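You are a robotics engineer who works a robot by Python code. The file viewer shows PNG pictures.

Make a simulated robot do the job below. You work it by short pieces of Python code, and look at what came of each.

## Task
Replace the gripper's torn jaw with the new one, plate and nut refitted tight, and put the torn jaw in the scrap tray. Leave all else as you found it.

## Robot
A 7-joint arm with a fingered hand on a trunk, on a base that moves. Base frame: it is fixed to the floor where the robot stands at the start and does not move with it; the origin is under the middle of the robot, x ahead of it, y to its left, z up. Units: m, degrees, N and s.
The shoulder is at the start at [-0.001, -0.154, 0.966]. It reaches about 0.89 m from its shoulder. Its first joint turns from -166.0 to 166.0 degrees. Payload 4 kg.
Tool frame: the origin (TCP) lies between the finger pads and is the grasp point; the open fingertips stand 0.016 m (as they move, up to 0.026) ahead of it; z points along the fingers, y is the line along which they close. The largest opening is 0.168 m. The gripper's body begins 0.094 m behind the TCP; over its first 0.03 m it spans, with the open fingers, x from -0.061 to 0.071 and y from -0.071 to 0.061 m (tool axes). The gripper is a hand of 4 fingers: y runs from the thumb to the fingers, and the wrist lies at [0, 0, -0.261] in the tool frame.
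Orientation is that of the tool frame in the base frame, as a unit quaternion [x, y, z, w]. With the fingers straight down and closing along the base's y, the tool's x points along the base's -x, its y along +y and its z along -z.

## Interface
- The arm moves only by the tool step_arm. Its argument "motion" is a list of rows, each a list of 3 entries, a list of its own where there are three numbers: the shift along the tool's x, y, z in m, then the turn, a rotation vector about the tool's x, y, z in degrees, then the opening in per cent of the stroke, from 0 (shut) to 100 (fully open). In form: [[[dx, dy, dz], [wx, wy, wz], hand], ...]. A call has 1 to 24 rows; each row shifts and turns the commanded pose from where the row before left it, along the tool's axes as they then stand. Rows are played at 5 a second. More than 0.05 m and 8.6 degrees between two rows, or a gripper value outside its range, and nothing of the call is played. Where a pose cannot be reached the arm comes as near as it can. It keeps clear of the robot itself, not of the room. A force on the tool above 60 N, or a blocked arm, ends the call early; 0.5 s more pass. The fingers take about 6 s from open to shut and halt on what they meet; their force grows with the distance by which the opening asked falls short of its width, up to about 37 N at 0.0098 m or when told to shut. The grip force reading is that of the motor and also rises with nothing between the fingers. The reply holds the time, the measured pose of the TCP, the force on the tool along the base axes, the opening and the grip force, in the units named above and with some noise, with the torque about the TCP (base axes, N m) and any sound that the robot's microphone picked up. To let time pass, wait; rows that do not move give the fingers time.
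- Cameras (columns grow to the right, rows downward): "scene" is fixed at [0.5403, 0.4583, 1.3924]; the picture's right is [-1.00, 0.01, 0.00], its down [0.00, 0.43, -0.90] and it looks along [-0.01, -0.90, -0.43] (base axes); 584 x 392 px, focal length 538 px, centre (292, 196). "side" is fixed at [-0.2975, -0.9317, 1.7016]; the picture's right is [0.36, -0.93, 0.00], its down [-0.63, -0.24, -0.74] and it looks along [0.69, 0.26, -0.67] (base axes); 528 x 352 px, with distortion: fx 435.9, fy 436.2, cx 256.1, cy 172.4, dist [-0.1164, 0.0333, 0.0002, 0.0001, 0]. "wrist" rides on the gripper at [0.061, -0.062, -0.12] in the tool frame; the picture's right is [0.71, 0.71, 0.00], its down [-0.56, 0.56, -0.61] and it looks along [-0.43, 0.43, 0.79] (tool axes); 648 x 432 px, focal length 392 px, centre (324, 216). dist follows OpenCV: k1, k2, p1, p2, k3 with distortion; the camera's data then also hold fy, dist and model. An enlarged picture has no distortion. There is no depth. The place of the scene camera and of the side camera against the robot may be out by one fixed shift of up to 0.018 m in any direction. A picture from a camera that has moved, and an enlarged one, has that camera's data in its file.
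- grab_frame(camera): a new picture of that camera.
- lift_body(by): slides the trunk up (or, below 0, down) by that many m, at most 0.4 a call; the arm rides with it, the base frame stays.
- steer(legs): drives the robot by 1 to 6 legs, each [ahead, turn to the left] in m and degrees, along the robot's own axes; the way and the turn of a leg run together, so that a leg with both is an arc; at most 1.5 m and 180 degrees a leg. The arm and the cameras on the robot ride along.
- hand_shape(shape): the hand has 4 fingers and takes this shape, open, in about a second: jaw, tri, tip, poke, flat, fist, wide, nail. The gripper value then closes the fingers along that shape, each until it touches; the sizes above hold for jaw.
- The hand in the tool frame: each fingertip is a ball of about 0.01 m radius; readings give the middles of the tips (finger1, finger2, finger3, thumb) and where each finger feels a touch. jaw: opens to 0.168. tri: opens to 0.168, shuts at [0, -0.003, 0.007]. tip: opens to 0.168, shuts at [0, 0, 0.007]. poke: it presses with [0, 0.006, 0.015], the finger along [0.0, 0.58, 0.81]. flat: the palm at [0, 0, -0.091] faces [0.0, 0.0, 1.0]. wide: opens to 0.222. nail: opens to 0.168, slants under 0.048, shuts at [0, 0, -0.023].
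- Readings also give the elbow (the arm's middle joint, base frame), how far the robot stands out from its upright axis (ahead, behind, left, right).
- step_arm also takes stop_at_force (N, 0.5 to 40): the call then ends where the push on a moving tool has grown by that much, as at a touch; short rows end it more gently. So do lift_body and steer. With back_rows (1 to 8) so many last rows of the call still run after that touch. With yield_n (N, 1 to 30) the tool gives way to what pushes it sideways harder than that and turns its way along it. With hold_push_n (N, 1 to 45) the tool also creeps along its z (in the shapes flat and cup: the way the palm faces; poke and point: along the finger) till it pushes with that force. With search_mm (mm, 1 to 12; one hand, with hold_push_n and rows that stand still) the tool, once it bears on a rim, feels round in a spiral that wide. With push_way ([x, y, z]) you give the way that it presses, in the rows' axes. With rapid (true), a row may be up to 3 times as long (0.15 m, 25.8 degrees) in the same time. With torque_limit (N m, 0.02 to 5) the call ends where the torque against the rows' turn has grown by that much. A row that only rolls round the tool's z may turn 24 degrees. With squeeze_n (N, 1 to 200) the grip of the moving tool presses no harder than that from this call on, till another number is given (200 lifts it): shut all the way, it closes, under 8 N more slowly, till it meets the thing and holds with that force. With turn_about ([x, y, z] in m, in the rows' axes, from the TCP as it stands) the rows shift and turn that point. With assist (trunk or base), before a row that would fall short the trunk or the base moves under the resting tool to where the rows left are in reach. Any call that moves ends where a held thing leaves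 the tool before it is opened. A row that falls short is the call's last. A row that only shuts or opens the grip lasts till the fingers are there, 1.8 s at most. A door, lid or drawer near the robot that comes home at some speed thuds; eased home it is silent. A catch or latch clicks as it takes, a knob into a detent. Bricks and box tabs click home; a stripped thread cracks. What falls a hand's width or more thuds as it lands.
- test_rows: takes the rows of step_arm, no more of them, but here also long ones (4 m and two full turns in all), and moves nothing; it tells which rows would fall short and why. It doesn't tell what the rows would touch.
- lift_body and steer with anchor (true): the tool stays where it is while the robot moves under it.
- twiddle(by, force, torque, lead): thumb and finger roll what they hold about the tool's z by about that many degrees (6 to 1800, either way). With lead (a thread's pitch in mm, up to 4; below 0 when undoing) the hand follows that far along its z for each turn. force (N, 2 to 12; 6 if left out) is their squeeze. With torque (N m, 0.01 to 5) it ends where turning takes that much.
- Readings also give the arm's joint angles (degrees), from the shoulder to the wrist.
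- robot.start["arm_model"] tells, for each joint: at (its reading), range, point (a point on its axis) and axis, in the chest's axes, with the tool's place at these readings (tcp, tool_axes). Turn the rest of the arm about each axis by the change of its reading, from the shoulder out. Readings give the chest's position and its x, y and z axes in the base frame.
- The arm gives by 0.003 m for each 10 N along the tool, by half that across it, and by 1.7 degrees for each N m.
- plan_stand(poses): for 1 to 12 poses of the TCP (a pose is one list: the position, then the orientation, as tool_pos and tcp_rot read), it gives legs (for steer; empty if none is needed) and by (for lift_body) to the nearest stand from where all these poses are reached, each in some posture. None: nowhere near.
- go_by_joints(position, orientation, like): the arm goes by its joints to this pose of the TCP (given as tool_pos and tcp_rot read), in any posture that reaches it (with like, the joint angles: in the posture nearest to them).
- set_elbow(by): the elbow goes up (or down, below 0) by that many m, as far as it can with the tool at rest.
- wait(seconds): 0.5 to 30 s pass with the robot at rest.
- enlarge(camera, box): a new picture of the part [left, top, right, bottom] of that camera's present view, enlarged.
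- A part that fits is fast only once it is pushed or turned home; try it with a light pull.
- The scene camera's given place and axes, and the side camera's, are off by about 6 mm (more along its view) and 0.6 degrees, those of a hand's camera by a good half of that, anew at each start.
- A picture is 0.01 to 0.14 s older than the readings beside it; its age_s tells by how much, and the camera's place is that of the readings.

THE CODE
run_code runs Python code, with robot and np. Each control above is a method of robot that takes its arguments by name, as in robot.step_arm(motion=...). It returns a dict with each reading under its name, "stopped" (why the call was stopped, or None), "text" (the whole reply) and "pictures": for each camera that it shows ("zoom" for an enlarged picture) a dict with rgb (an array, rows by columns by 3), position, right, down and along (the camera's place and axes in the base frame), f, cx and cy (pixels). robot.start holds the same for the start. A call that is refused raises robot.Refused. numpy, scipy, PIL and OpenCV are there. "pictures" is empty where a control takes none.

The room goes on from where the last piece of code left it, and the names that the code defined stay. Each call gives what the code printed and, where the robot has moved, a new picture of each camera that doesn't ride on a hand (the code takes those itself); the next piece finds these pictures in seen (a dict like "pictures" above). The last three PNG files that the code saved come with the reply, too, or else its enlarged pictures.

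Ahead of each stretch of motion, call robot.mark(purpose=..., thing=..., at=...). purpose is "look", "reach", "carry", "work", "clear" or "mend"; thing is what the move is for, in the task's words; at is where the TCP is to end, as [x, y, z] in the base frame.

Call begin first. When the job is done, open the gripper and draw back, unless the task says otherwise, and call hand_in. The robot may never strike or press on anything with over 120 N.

Request:
begin()

```text
The code runs in /workdir/runs/start0.
t: 0.0
tool_pos: [0.1875, -0.3378, 1.1531]
tcp_rot: [0.0, 1.0, 0.0, -0.001]
force: [-0.5, -0.6, 0.8]
moment: [0.02, 0.01, 0.0]
width: 0.1679
grasp_force: 0.2
shape: jaw
fingertips: [[0.0934, -0.0001, 0.0075], [-0.0002, 0.0937, 0.0069], [-0.0926, 0.0, 0.0066], [0.0003, -0.0931, 0.0069]]
joint angles: [111.6, -67.5, -9.2, 85.6, 0.1, 103.6, -134.2]
elbow: [-0.0061, -0.1514, 1.3108]
trunk travel left (down, up): [-0.53, 0.06]
robot x, y, heading: [0.0017, 0.0004, -0.2]
stands out: [0.293, 0.255, 0.267, 0.443]
chest position: [0.001, 0.0005, 1.0461]
chest axes: [[1.0, 0.0, 0.0001], [0.0, 1.0, 0.0001], [-0.0001, -0.0001, 1.0]]
at 0 s; pictures: scene, side
```

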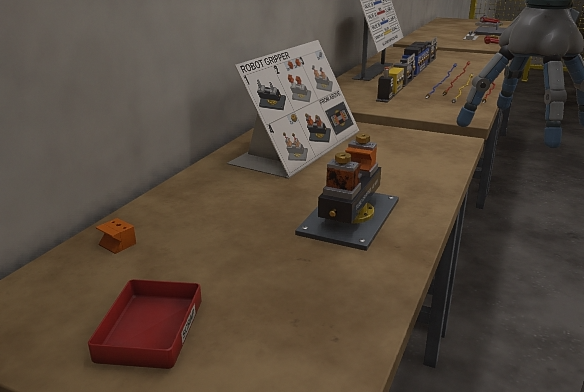

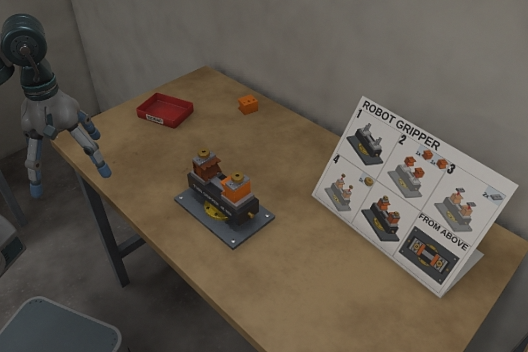

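```python
from PIL import Image
import json
print({k:v for k,v in robot.start.items() if k not in('pictures','text')})
def save(p,name):
    Image.fromarray(p['rgb']).save(name)
def zoom(cam,box,name):
    r=robot.enlarge(camera=cam,box=box)
    p=r['pictures']['zoom']; save(p,name); return p
z1=zoom('side',[305,90,525,300],'z1.png')
z2=zoom('side',[165,135,285,255],'z2.png')
z3=zoom('scene',[285,125,415,255],'z3.png')
print(z1['rgb'].shape,{k:v for k,v in z1.items() if k!='rgb'})
```

```text
{'stopped': None, 't': 0.0, 'tool_pos': [0.1875, -0.3378, 1.1531], 'tcp_rot': [0.0, 1.0, 0.0, -0.001], 'force': [-0.5, -0.6, 0.8], 'moment': [0.02, 0.01, 0.0], 'width': 0.1679, 'grasp_force': 0.2, 'shape': 'jaw', 'fingertips': [[0.0934, -0.0001, 0.0075], [-0.0002, 0.0937, 0.0069], [-0.0926, 0.0, 0.0066], [0.0003, -0.0931, 0.0069]], 'joint angles': [111.6, -67.5, -9.2, 85.6, 0.1, 103.6, -134.2], 'elbow': [-0.0061, -0.1514, 1.3108], 'trunk travel left (down, up)': [-0.53, 0.06], 'robot x, y, heading': [0.0017, 0.0004, -0.2], 'stands out': [0.293, 0.255, 0.267, 0.443], 'chest position': [0.001, 0.0005, 1.0461], 'chest axes': [[1.0, 0.0, 0.0001], [0.0, 1.0, 0.0001], [-0.0001, -0.0001, 1.0]], 'arm_model': {'at': [111.61, -67.51, -9.19, 85.59, 0.07, 103.6, -134.18], 'range': [[-164.0, 164.0], [-135.0, 135.0], [-84.0, 118.0], [2.0, 147.0], [-84.0, 84.0], [-115.0, 115.0], [-172.0, 172.0]], 'point': [[0.06, 0.0001, -0.1597], [-0.0011, -0.1543, -0.0797], [-0.0011, -0.1543, 0.0001], [-0.0057, -0.1498, 0.2647], [0.1359, -0.287, 0.3494], [0.1881, -0.3377, 0.367], [0.1881, -0.3377, 0.297]], 'axis': [[-0.0001, -0.0001, -1.0], [-0.0001, -0.0001, -1.0], [0.6959, 0.7181, -0.0001], [0.6959, 0.7181, -0.0001], [0.1688, -0.1637, -0.972], [0.6968, 0.7173, 0.0002], [0.0001, 0.0002, -1.0]], 'slides': [False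, False, False, False, False, False, False], 'tcp': [0.1881, -0.3377, 0.1062], 'tool_axes': [[-1.0, -0.0001, -0.0001], [-0.0001, 1.0, 0.0002], [0.0001, 0.0002, -1.0]]}}
(354, 528, 3) {'position': array([-0.2975, -0.9317,  1.7016]), 'right': array([ 0.3552, -0.9348,  0.    ]), 'down': array([-0.6272, -0.2384, -0.7415]), 'along': array([ 0.6931,  0.2634, -0.671 ]), 'f': 699.5, 'cx': 59.1, 'cy': 138.5, 'age_s': 0.082}
at 0 s; pictures: z1.png, z2.png, z3.png
```

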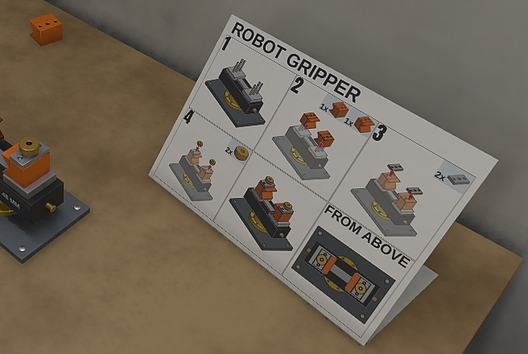

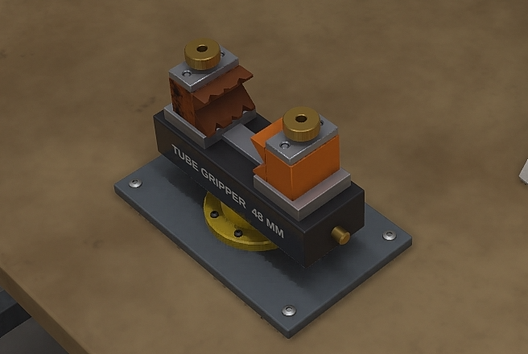

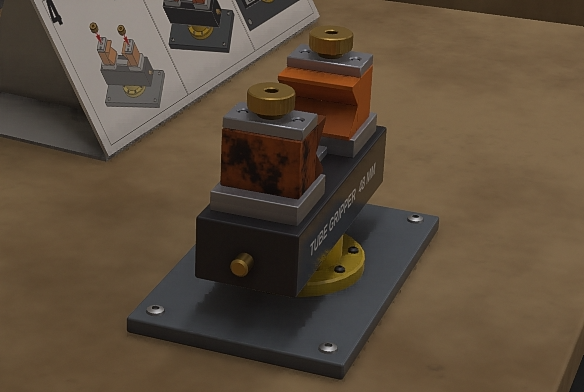

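```python
z4=zoom('side',[340,110,410,175],'z1.png')
z5=zoom('side',[380,140,460,205],'z2.png')
z6=zoom('side',[425,175,510,240],'z3.png')
```

```text
at 0 s; pictures: z1.png, z2.png, z3.png
```

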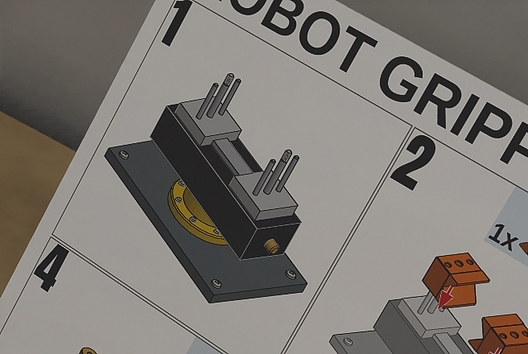

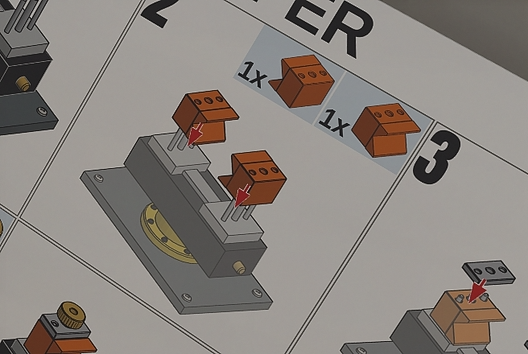

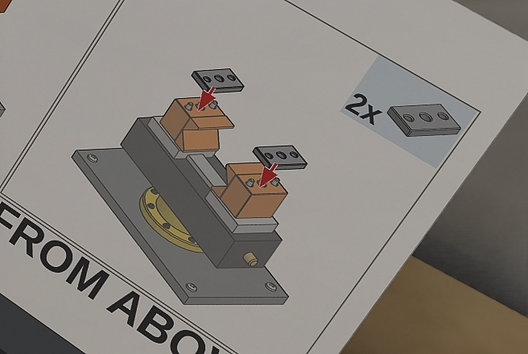

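```python
z4=zoom('side',[312,155,392,220],'z1.png')
z5=zoom('side',[350,185,420,250],'z2.png')
z6=zoom('side',[390,215,475,295],'z3.png')
```

```text
at 0 s; pictures: z1.png, z2.png, z3.png
```

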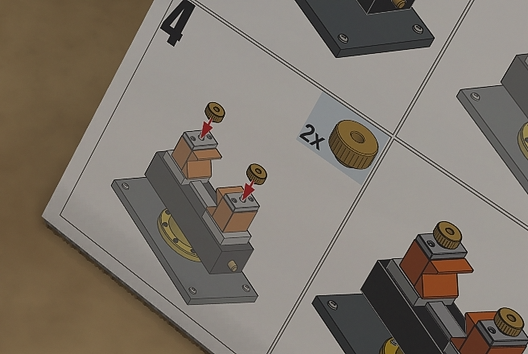

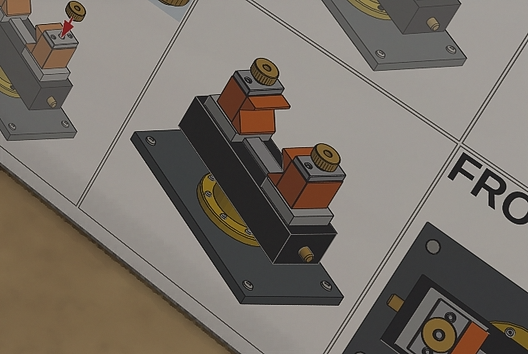

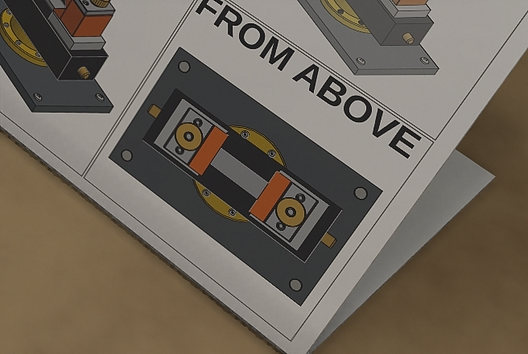

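```python
zn1=zoom('side',[225,88,273,122],'z1.png')
zn2=zoom('scene',[85,210,150,260],'z2.png')
zt=zoom('scene',[70,265,220,380],'z3.png')
for z in (zn1,zn2,zt): print({k:v for k,v in z.items() if k!='rgb'})
```

```text
{'position': array([-0.2975, -0.9317,  1.7016]), 'right': array([ 0.3552, -0.9348,  0.    ]), 'down': array([-0.6272, -0.2384, -0.7415]), 'along': array([ 0.6931,  0.2634, -0.671 ]), 'f': 4502.4, 'cx': 337.5, 'cy': 875.6, 'age_s': 0.082}
{'position': array([0.5403, 0.4583, 1.3924]), 'right': array([-1.    ,  0.0058,  0.    ]), 'down': array([ 0.0025,  0.4275, -0.904 ]), 'along': array([-0.0053, -0.904 , -0.4275]), 'f': 4221.9, 'cx': 1660.1, 'cy': -109.8, 'age_s': 0.084}
{'position': array([0.5403, 0.4583, 1.3924]), 'right': array([-1.    ,  0.0058,  0.    ]), 'down': array([ 0.0025,  0.4275, -0.904 ]), 'along': array([-0.0053, -0.904 , -0.4275]), 'f': 1835.6, 'cx': 793.1, 'cy': -235.2, 'age_s': 0.084}
at 0 s; pictures: z1.png, z2.png, z3.png
```

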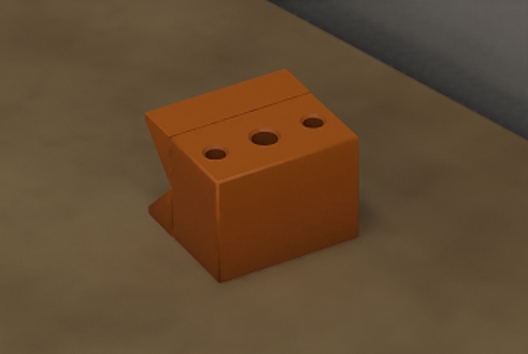

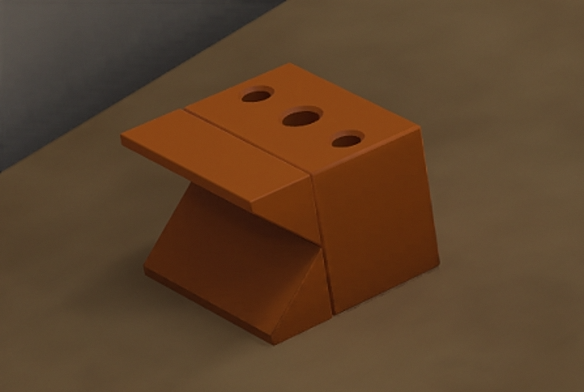

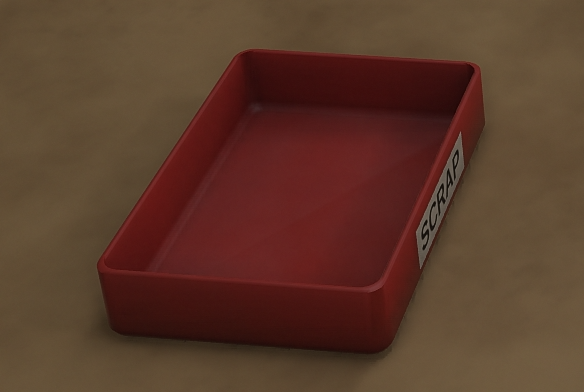

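```python
za=zoom('side',[180,140,234,182],'z1.png')
zb=zoom('scene',[310,145,380,205],'z2.png')
zc=zoom('side',[210,165,264,207],'z3.png')
for z in (za,zb,zc,z2,z3): print({k:v for k,v in z.items() if k!='rgb'})
```

```text
{'position': array([-0.2975, -0.9317,  1.7016]), 'right': array([ 0.3552, -0.9348,  0.    ]), 'down': array([-0.6272, -0.2384, -0.7415]), 'along': array([ 0.6931,  0.2634, -0.671 ]), 'f': 3664.8, 'cx': 677.9, 'cy': 273.2, 'age_s': 0.082}
{'position': array([0.5403, 0.4583, 1.3924]), 'right': array([-1.    ,  0.0058,  0.    ]), 'down': array([ 0.0025,  0.4275, -0.904 ]), 'along': array([-0.0053, -0.904 , -0.4275]), 'f': 3518.2, 'cx': -54.3, 'cy': 333.2, 'age_s': 0.084}
{'position': array([-0.2975, -0.9317,  1.7016]), 'right': array([ 0.3552, -0.9348,  0.    ]), 'down': array([-0.6272, -0.2384, -0.7415]), 'along': array([ 0.6931,  0.2634, -0.671 ]), 'f': 3672.5, 'cx': 425.2, 'cy': 62.2, 'age_s': 0.082}
{'position': array([-0.2975, -0.9317,  1.7016]), 'right': array([ 0.3552, -0.9348,  0.    ]), 'down': array([-0.6272, -0.2384, -0.7415]), 'along': array([ 0.6931,  0.2634, -0.671 ]), 'f': 1277.4, 'cx': 356.1, 'cy': 110.0, 'age_s': 0.082}
{'position': array([0.5403, 0.4583, 1.3924]), 'right': array([-1.    ,  0.0058,  0.    ]), 'down': array([ 0.0025,  0.4275, -0.904 ]), 'along': array([-0.0053, -0.904 , -0.4275]), 'f': 1623.8, 'cx': 117.1, 'cy': 214.1, 'age_s': 0.084}
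at 0 s; pictures: z1.png, z2.png, z3.png
```

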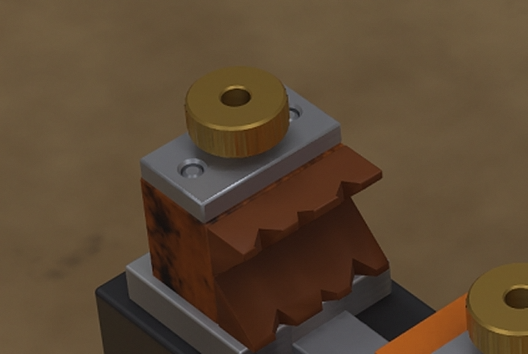

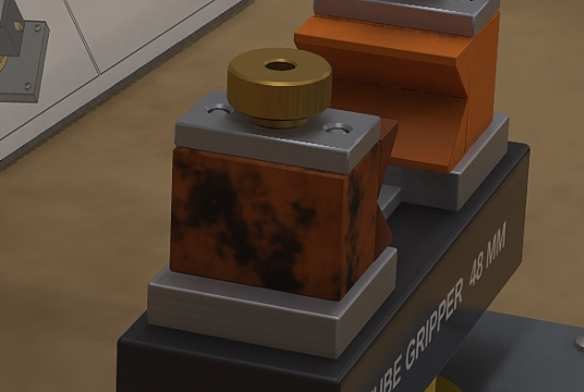

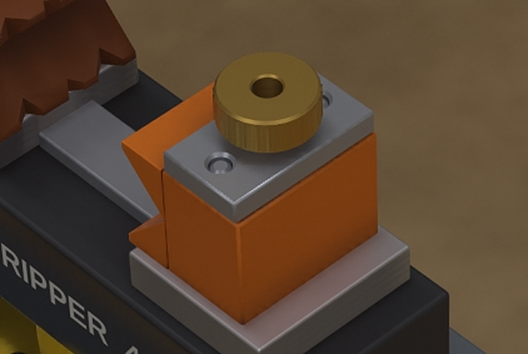

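```python
np.set_printoptions(precision=4,suppress=True)
def ray(p,u,v):
    d=np.array(p['along'])+np.array(p['right'])*(u-p['cx'])/p['f']+np.array(p['down'])*(v-p['cy'])/p['f']
    return np.array(p['position'],float),d/np.linalg.norm(d)
def tri(*obs):
    A=np.zeros((3,3));b=np.zeros(3);rs=[]
    for p,u,v in obs:
        o,d=ray(p,u,v);M=np.eye(3)-np.outer(d,d);A+=M;b+=M@o;rs.append((o,M))
    x=np.linalg.solve(A,b)
    return x,[round(float(np.linalg.norm(M@(x-o))),4) for o,M in rs]
def onz(p,u,v,z):
    o,d=ray(p,u,v);return o+d*(z-o[2])/d[2]
def proj(p,x):
    d=np.array(x)-np.array(p['position']);w=d@np.array(p['along'])
    return np.array([p['cx']+p['f']*(d@np.array(p['right']))/w,p['cy']+p['f']*(d@np.array(p['down']))/w])
P={}
for n,o in {
'nut':((za,235.5,96),(zb,280.5,65)),
'dowel-x':((za,191,168),(zb,337,129)),
'dowel+x':((za,291,113),(zb,219,108)),
'pl(-x,+y)':((za,141,160),(zb,349,151)),
'pl(-x,-y)':((za,204,206),(zb,379,117)),
'nut2':((z2,301,118),(z3,331,32)),
'screw(-x,+y)':((z2,135.5,183),(z3,328,346)),
'screw(-x,-y)':((z2,289.5,310),(z3,415.5,216.5)),
'base(-x,+y)top':((z2,114,183),(z3,344,366)),
'base(-x,-y)top':((z2,289,332),(z3,439,216)),
'base(-x,-y)bot':((z2,289,339),(z3,438,228)),
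'newc':((zn1,264.5,137.5),(zn2,302,117)),
'newh1':((zn1,215.5,153.5),(zn2,347,139)),
'newh2':((zn1,313,121.5),(zn2,257,94.5)),
'new back top 1':((zn1,218,183),(zn2,420,127)),
'new back top 2':((zn1,358,137),(zn2,291,63)),
'new back bot 1':((zn1,220,282),(zn2,440,264)),
'new tip top 1':((zn1,145,112),(zn2,253,203)),
'new tip top 2':((zn1,285,69),(zn2,121,136)),
'new tip bot 1':((zn1,149,213),(zn2,274,345)),
}.items():
    P[n],e=tri(*o);print(n,P[n],e)
```

```text
nut [ 0.435  -0.5149  1.019 ] [0.0008, 0.0008]
dowel-x [ 0.4184 -0.5069  1.0019] [0.0007, 0.0007]
dowel+x [ 0.452  -0.5235  1.0019] [0.0008, 0.0008]
pl(-x,+y) [ 0.4167 -0.4912  1.0014] [0.0005, 0.0005]
pl(-x,-y) [ 0.4048 -0.5178  1.0014] [0.0006, 0.0006]
nut2 [ 0.3832 -0.6268  1.0199] [0.0006, 0.0006]
screw(-x,+y) [ 0.399  -0.4511  0.8679] [0.0, 0.0]
screw(-x,-y) [ 0.3105 -0.6413  0.8702] [0.0007, 0.0007]
base(-x,+y)top [ 0.3923 -0.4312  0.8656] [0.0013, 0.0013]
base(-x,-y)top [ 0.2914 -0.6487  0.8672] [0.0009, 0.0009]
base(-x,-y)bot [ 0.2915 -0.6482  0.8574] [0.001, 0.001]
newc [ 0.8695 -0.4637  0.8931] [0.0025, 0.0025]
newh1 [ 0.8551 -0.4522  0.8931] [0.0026, 0.0026]
newh2 [ 0.8839 -0.4751  0.8933] [0.0025, 0.0025]
new back top 1 [ 0.8394 -0.4593  0.8928] [0.0023, 0.0023]
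new back top 2 [ 0.8804 -0.4923  0.8932] [0.0025, 0.0025]
new back bot 1 [ 0.8393 -0.4593  0.854 ] [0.0021, 0.0021]
new tip top 1 [ 0.8693 -0.4213  0.893 ] [0.0022, 0.0022]
new tip top 2 [ 0.9113 -0.4546  0.8928] [0.0025, 0.0025]
new tip bot 1 [ 0.8697 -0.4214  0.8533] [0.0024, 0.0024]
at 0 s; pictures: none, as the robot has not moved
```

```python
fs=zoom('side',[0,0,528,352],'z1.png')
fl=zoom('side',[0,60,220,352],'z2.png')
fsc=robot.grab_frame(camera='scene')['pictures']['scene']
w=robot.grab_frame(camera='wrist')['pictures']['wrist'];save(w,'z3.png')
for z in (fs,fl,fsc,w): print({k:v for k,v in z.items() if k!='rgb'})
for n,(u,v) in {'front edge near':(385,391),'front edge far':(484,139),'wall':(0,280),'wall2':(250,133)}.items():
    print(n,onz(fsc,u,v,0.855))
for u,v in [(110,333),(390,353),(485,125)]: print('tray bot',onz(zt,u,v,0.855))
for u,v in [(98,270),(385,290),(480,63),(240,49)]: print('tray top',onz(zt,u,v,0.89))
for u,v in [(430,366),(442,335)]: print('legs',onz(fsc,u,v,0))
```

```text
{'position': array([-0.2975, -0.9317,  1.7016]), 'right': array([ 0.3552, -0.9348,  0.    ]), 'down': array([-0.6272, -0.2384, -0.7415]), 'along': array([ 0.6931,  0.2634, -0.671 ]), 'f': 410.6, 'cx': 255.5, 'cy': 173.4, 'age_s': 0.082}
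{'position': array([-0.2975, -0.9317,  1.7016]), 'right': array([ 0.3552, -0.9348,  0.    ]), 'down': array([-0.6272, -0.2384, -0.7415]), 'along': array([ 0.6931,  0.2634, -0.671 ]), 'f': 501.3, 'cx': 335.9, 'cy': 135.4, 'age_s': 0.082}
{'position': array([0.5403, 0.4583, 1.3924]), 'right': array([-1.    ,  0.0058,  0.    ]), 'down': array([ 0.0025,  0.4275, -0.904 ]), 'along': array([-0.0053, -0.904 , -0.4275]), 'f': 538.5, 'cx': 292.0, 'cy': 196.0, 'age_s': 0.084}
{'position': array([ 0.1267, -0.3987,  1.2726]), 'right': array([-0.7067,  0.7075,  0.0007]), 'down': array([0.5583, 0.5571, 0.6148]), 'along': array([ 0.4346,  0.4348, -0.7887]), 'f': 391.5, 'cx': 324.0, 'cy': 216.0, 'age_s': 0.026}
front edge near [ 0.4142 -0.0744  0.855 ]
front edge far [-0.0462 -1.0757  0.855 ]
wall [ 1.0482 -0.3362  0.855 ]
wall2 [ 0.6612 -1.1359  0.855 ]
tray bot [ 0.8196 -0.1296  0.855 ]
tray bot [ 0.7015 -0.1174  0.855 ]
tray bot [ 0.6851 -0.2712  0.855 ]
tray top [ 0.8182 -0.1275  0.89  ]
tray top [ 0.6997 -0.115   0.89  ]
tray top [ 0.6852 -0.2726  0.89  ]
tray top [ 0.8027 -0.285   0.89  ]
legs [ 0.031  -1.0409  0.    ]
legs [-0.0564 -1.2105  0.    ]
at 0 s; pictures: z1.png, z2.png, z3.png
```

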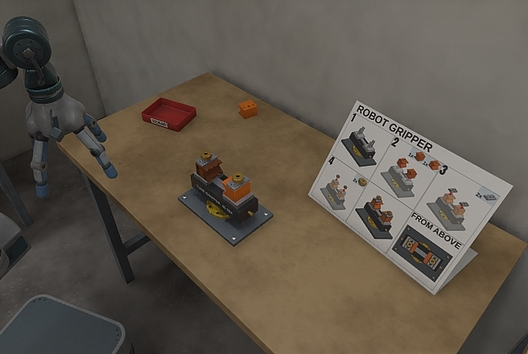

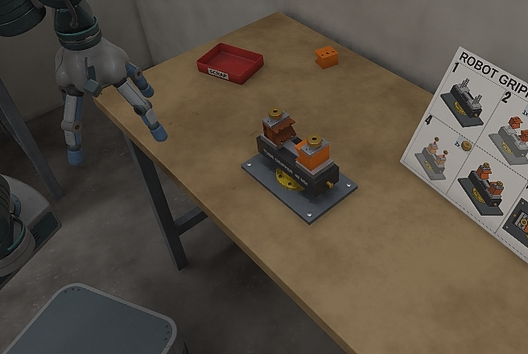

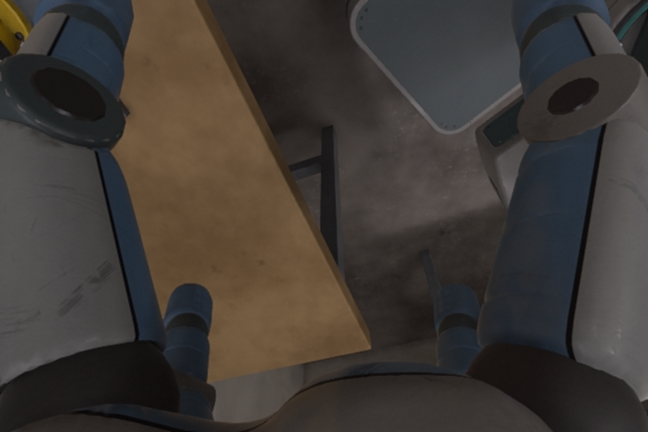

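```python
from scipy.spatial.transform import Rotation as Rot
print('plat corner',tri((fl,72,284),(w,445,133)))
print('plat corner2',tri((fl,176,325),(w,352,22)))
print('table corner',tri((fl,92,96),(w,368,345)), onz(w,366,345,0.855))
print('leg foot',tri((fl,183,268),(w,328,126)))
for u,v in [(210,73),(528,232),(272,352),(62,143),(308,200),(437,293),(478,257)]: print(onz(fs,u,v,0.855))
print('card top',tri((fs,357,100),(fsc,319,40)),tri((fs,513,184),(fsc,236,65)))
def quat(yaw):
    # fingers down, tool y along base heading yaw (deg)
    a=np.radians(yaw);y=np.array([np.cos(a),np.sin(a),0]);z=np.array([0,0,-1.]);x=np.cross(y,z)
    return Rot.from_matrix(np.c_[x,y,z]).as_quat()
print(quat(90))
import inspect
print([m for m in dir(robot) if not m.startswith('_')])
for yaw in (155,-25):
    print(robot.plan_stand(poses=[[0.435,-0.515,1.01,*quat(yaw)],[0.435,-0.515,1.10,*quat(yaw)]])['text'])
for yaw in (141.4,-38.6):
    print(robot.plan_stand(poses=[[0.435,-0.515,1.01,*quat(155)],[0.435,-0.515,1.10,*quat(-25)],[0.87,-0.464,0.875,*quat(yaw)],[0.87,-0.464,1.0,*quat(yaw)],[0.75,-0.2,0.88,*quat(yaw)]])['text'])
```

```text
plat corner (array([0.2418, 0.2251, 0.1992]), [0.0017, 0.0017])
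plat corner2 (array([ 0.231 , -0.2004,  0.2289]), [0.0024, 0.0024])
table corner (array([ 1.9042,  1.9096, -0.6633]), [0.0045, 0.0045]) [0.5134 0.096  0.855 ]
leg foot (array([ 0.5517,  0.0499, -0.0534]), [0.0017, 0.0017])
[ 1.0979 -0.1964  0.855 ]
[ 0.6172 -1.3578  0.855 ]
[ 0.0728 -0.8276  0.855 ]
[0.4887 0.0598 0.855 ]
[ 0.5242 -0.7805  0.855 ]
[ 0.3395 -1.141   0.855 ]
[ 0.4831 -1.2321  0.855 ]
card top (array([ 0.4818, -0.861 ,  1.202 ]), [0.0258, 0.0258]) (array([ 0.6865, -1.2873,  0.9987]), [0.0415, 0.0415])
[0. 1. 0. 0.]
['Refused', 'start']
legs: [[0.0, -45.0], [0.2121, 0.0], [0.0, 75.0]]
by: 0.0
legs: [[0.0, -45.0], [0.2121, 0.0], [0.0, 75.0]]
by: 0.0
legs: None
by: None
legs: None
by: None
at 0 s; pictures: scene, side
```

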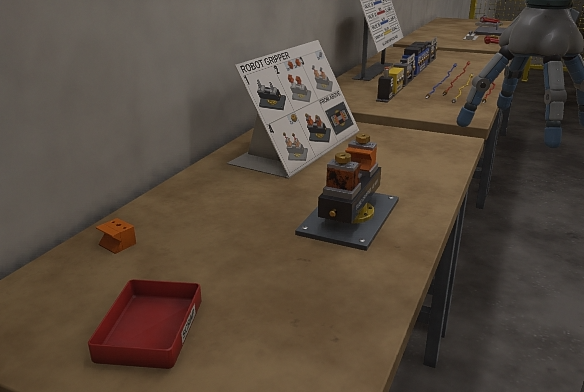

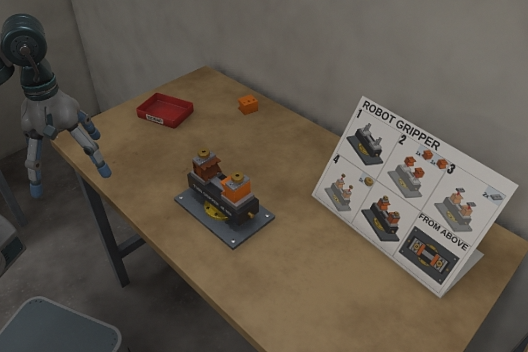

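```python
rb1=zoom('side',[0,195,90,290],'z1.png')
rb2=zoom('wrist',[420,60,620,230],'z2.png')
rb3=zoom('side',[40,130,220,300],'z3.png')
for z in (rb1,rb2,rb3): print({k:v for k,v in z.items() if k!='rgb'})
AM=robot.start['arm_model']
q0=np.array(AM['at']);pts=np.array(AM['point']);axs=np.array(AM['axis']);rng=np.array(AM['range'])
def fk(q,all=False):
    R=np.eye(3);t=np.zeros(3);js=[]
    for i in range(7):
        js.append(R@pts[i]+t)
        Ri=Rot.from_rotvec(axs[i]/np.linalg.norm(axs[i])*np.radians(q[i]-q0[i])).as_matrix()
        t=t+R@(pts[i]-Ri@pts[i]);R=R@Ri
    p=R@np.array(AM['tcp'])+t;Rt=R@np.array(AM['tool_axes']).T
    return (p,Rt,np.array(js)) if all else (p,Rt)
print(fk(np.zeros(7),True))
```

```text
{'position': array([-0.2975, -0.9317,  1.7016]), 'right': array([ 0.3552, -0.9348,  0.    ]), 'down': array([-0.6272, -0.2384, -0.7415]), 'along': array([ 0.6931,  0.2634, -0.671 ]), 'f': 1539.5, 'cx': 1031.5, 'cy': -81.2, 'age_s': 0.082}
{'position': array([ 0.1267, -0.3987,  1.2726]), 'right': array([-0.7067,  0.7075,  0.0007]), 'down': array([0.5583, 0.5571, 0.6148]), 'along': array([ 0.4346,  0.4348, -0.7887]), 'f': 995.0, 'cx': -174.1, 'cy': 396.4, 'age_s': 0.026}
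{'position': array([-0.2975, -0.9317,  1.7016]), 'right': array([ 0.3552, -0.9348,  0.    ]), 'down': array([-0.6272, -0.2384, -0.7415]), 'along': array([ 0.6931,  0.2634, -0.671 ]), 'f': 876.8, 'cx': 526.1, 'cy': 87.7, 'age_s': 0.082}
(array([0.2262, 0.0002, 0.8095]), array([[-0.0001, -1.    ,  0.0002],
       [ 1.    , -0.0001,  0.0001],
       [-0.0001,  0.0002,  1.    ]]), array([[ 0.06  ,  0.0001, -0.1597],
       [ 0.2261,  0.0002, -0.0797],
       [ 0.2261,  0.0002,  0.0001],
       [ 0.262 ,  0.0002,  0.2623],
       [ 0.2261,  0.0002,  0.4738],
       [ 0.2261,  0.0002,  0.5487],
       [ 0.2261,  0.0002,  0.6187]]))
at 0 s; pictures: z1.png, z2.png, z3.png
```

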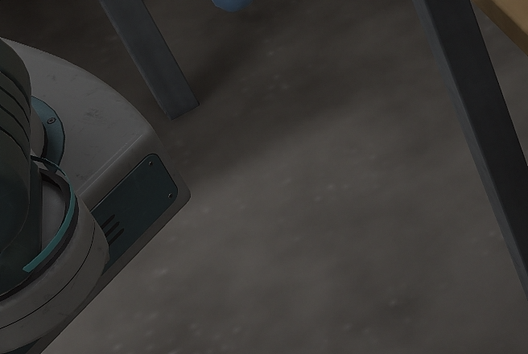

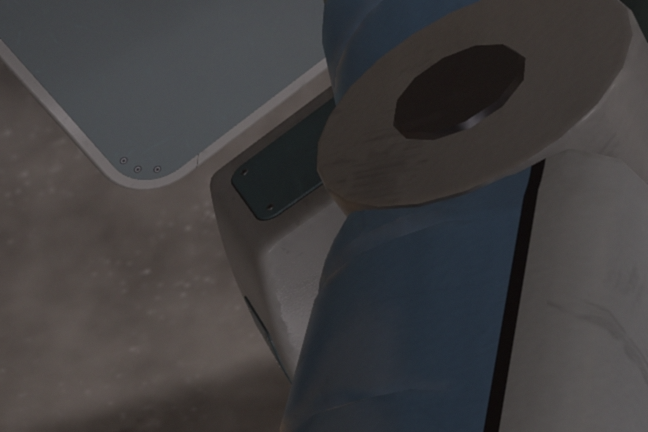

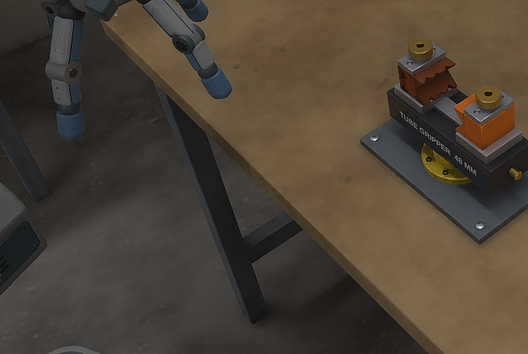

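```python
print(tri((rb1,152,164),(rb2,269,208)),tri((rb1,170,195),(rb2,245,174)))
print(tri((rb1,190,197),(rb2,212,178)),tri((rb1,148,130),(rb2,262,250)))
print('leg foot z=0',onz(rb3,253,322,0),onz(rb3,268,312,0),onz(w,328,126,0),onz(w,322,128,0))
print('other leg',onz(rb3,42,198,0),onz(w,425,252,0))
print('table corner',tri((rb3,104,21),(w,366,345)))
print('edge',onz(rb3,365,290,0.855),onz(rb3,160,74,0.855),onz(w,193,0,0.855),onz(w,300,210,0.855))
```

```text
(array([ 0.135 , -0.0847,  0.8261]), [0.0035, 0.0035]) (array([ 0.1344, -0.0855,  0.7908]), [0.0031, 0.0031])
(array([ 0.1485, -0.0814,  0.769 ]), [0.0027, 0.0027]) (array([ 0.1482, -0.0804,  0.8471]), [0.0023, 0.0023])
leg foot z=0 [0.5147 0.0293 0.    ] [0.5488 0.0125 0.    ] [0.5359 0.0309 0.    ] [0.5561 0.0214 0.    ]
other leg [0.6333 0.7371 0.    ] [0.6546 0.7636 0.    ]
table corner (array([ 2.1998,  2.2638, -0.9789]), [0.009, 0.009])
edge [ 0.1882 -0.5495  0.855 ] [ 0.4145 -0.0876  0.855 ] [ 0.2611 -0.4392  0.855 ] [ 0.3723 -0.1984  0.855 ]
at 0 s; pictures: none, as the robot has not moved
```

```python
def Rof(r): return Rot.from_quat(r['tcp_rot']).as_matrix()
def tips(r): return np.array(r['tool_pos'])+np.array(r['fingertips'])@Rof(r).T
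def up(p,name,k=2):
    im=Image.fromarray(p['rgb']);im.resize((im.width*k,im.height*k),Image.BICUBIC).save(name)
from PIL import ImageDraw
def overlay(p,name,balls=(),lines=(),k=2,gain=1.5):
    im=Image.fromarray(np.clip(p['rgb']*float(gain),0,255).astype('uint8'));im=im.resize((im.width*k,im.height*k),Image.BICUBIC);d=ImageDraw.Draw(im)
    for c,rad in balls:
        u=proj(p,c)*k;rr=k*p['f']*rad/((np.array(c)-p['position'])@p['along'])
        d.ellipse([u[0]-rr,u[1]-rr,u[0]+rr,u[1]+rr],outline=(0,255,0))
    for L in lines:
        d.line([tuple(proj(p,x)*k) for x in L],fill=(0,255,255))
    im.save(name)
T0=tips(robot.start);print(T0)
h1=zoom('side',[15,115,130,205],'z1.png');h2=zoom('scene',[445,70,584,160],'z2.png')
overlay(h1,'z1.png',[(t,0.01) for t in T0]);overlay(h2,'z2.png',[(t,0.01) for t in T0]);overlay(w,'z3.png',[(t,0.01) for t in T0])
```

```text
[[ 0.0941 -0.3379  1.1458]
 [ 0.1877 -0.2441  1.1462]
 [ 0.2801 -0.3378  1.1463]
 [ 0.1872 -0.4309  1.1462]]
at 0 s; pictures: z1.png, z2.png, z3.png
```

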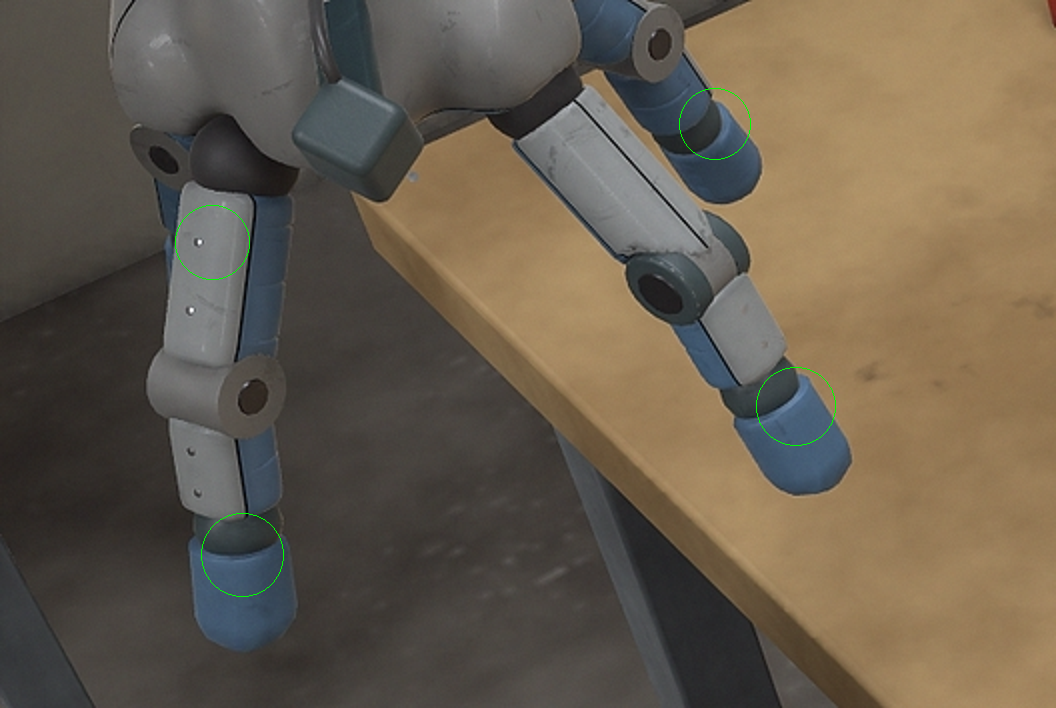

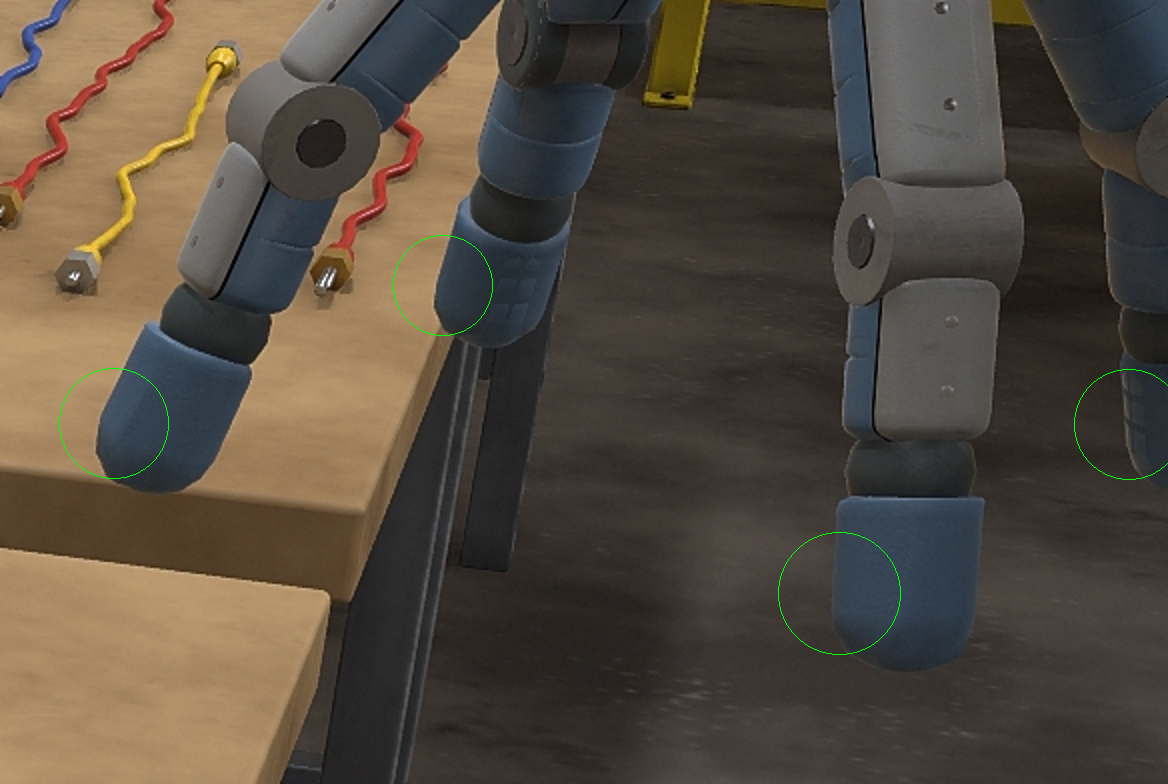

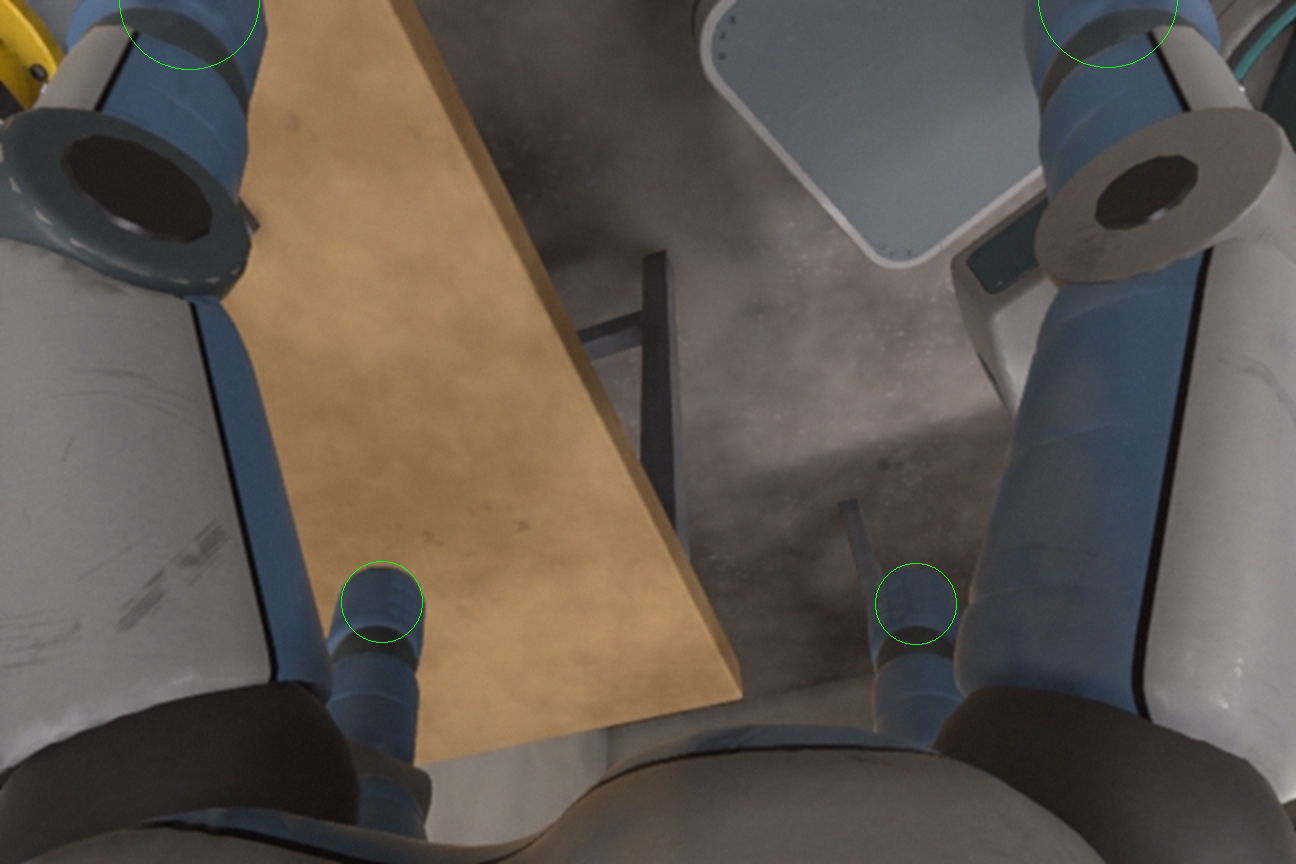

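```python
a,e=tri((h1,720/2,164/2),(h2,157/2,436/2));print(T0[2]-a,e)
a,e=tri((h1,805/2,452/2),(h2,490/2,295/2));print(T0[3]-a,e)
# stains seen by side and wrist
print(tri((h1,868/2,373/2),(w,431/2,538/2)),onz(h1,868/2,373/2,0.855),onz(w,431/2,538/2,0.855),onz(w,431/2,538/2,0.865))
print(tri((h1,940/2,370/2),(w,390/2,503/2)))
for z in (0.855,0.865):
    print(z,[onz(w,u/2,v/2,z) for u,v in [(388,0),(742,697)]],[onz(h1,u/2,v/2,z) for u,v in [(360,203),(925,706)]])
for u,v in [(212,178),(215,215),(228,260),(245,300),(270,350),(290,385)]: print('br bottom',onz(rb2,u,v,0.769))
for u,v in [(148,130),(120,95),(80,70),(40,50),(0,38)]: print('br top',onz(rb1,u,v,0.847))
st=zoom('scene',[250,220,450,392],'z1.png');overlay(st,'z1.png',gain=1.8)
st2=zoom('side',[60,110,220,240],'z2.png');overlay(st2,'z2.png',gain=1.8)
st3=zoom('wrist',[120,0,400,380],'z3.png');overlay(st3,'z3.png',gain=1.8)
```

```text
[0.0106 0.0077 0.0046] [0.0003, 0.0003]
[0.0121 0.0088 0.0038] [0.0014, 0.0014]
(array([ 0.3765, -0.2841,  0.9904]), [0.0233, 0.0233]) [ 0.468  -0.1827  0.855 ] [ 0.5445 -0.2128  0.855 ] [ 0.5345 -0.2172  0.865 ]
(array([ 0.3866, -0.3046,  0.9822]), [0.0176, 0.0176])
0.855 [array([ 0.2604, -0.4385,  0.855 ]), array([0.5142, 0.1108, 0.855 ])] [array([0.4847, 0.0781, 0.855 ]), array([ 0.3232, -0.3062,  0.855 ])]
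0.865 [array([ 0.2572, -0.4375,  0.865 ]), array([0.5049, 0.0986, 0.865 ])] [array([0.4755, 0.0662, 0.865 ]), array([ 0.3159, -0.3136,  0.865 ])]
br bottom [ 0.1473 -0.0785  0.769 ]
br bottom [ 0.1583 -0.0576  0.769 ]
br bottom [ 0.1685 -0.0269  0.769 ]
br bottom [0.1759 0.0044 0.769 ]
br bottom [0.1841 0.0479 0.769 ]
br bottom [0.1891 0.0815 0.769 ]
br top [ 0.1484 -0.0832  0.847 ]
br top [ 0.1672 -0.039   0.847 ]
br top [0.1758 0.0078 0.847 ]
br top [0.1808 0.052  0.847 ]
br top [0.1795 0.0905 0.847 ]
at 0 s; pictures: z1.png, z2.png, z3.png
```

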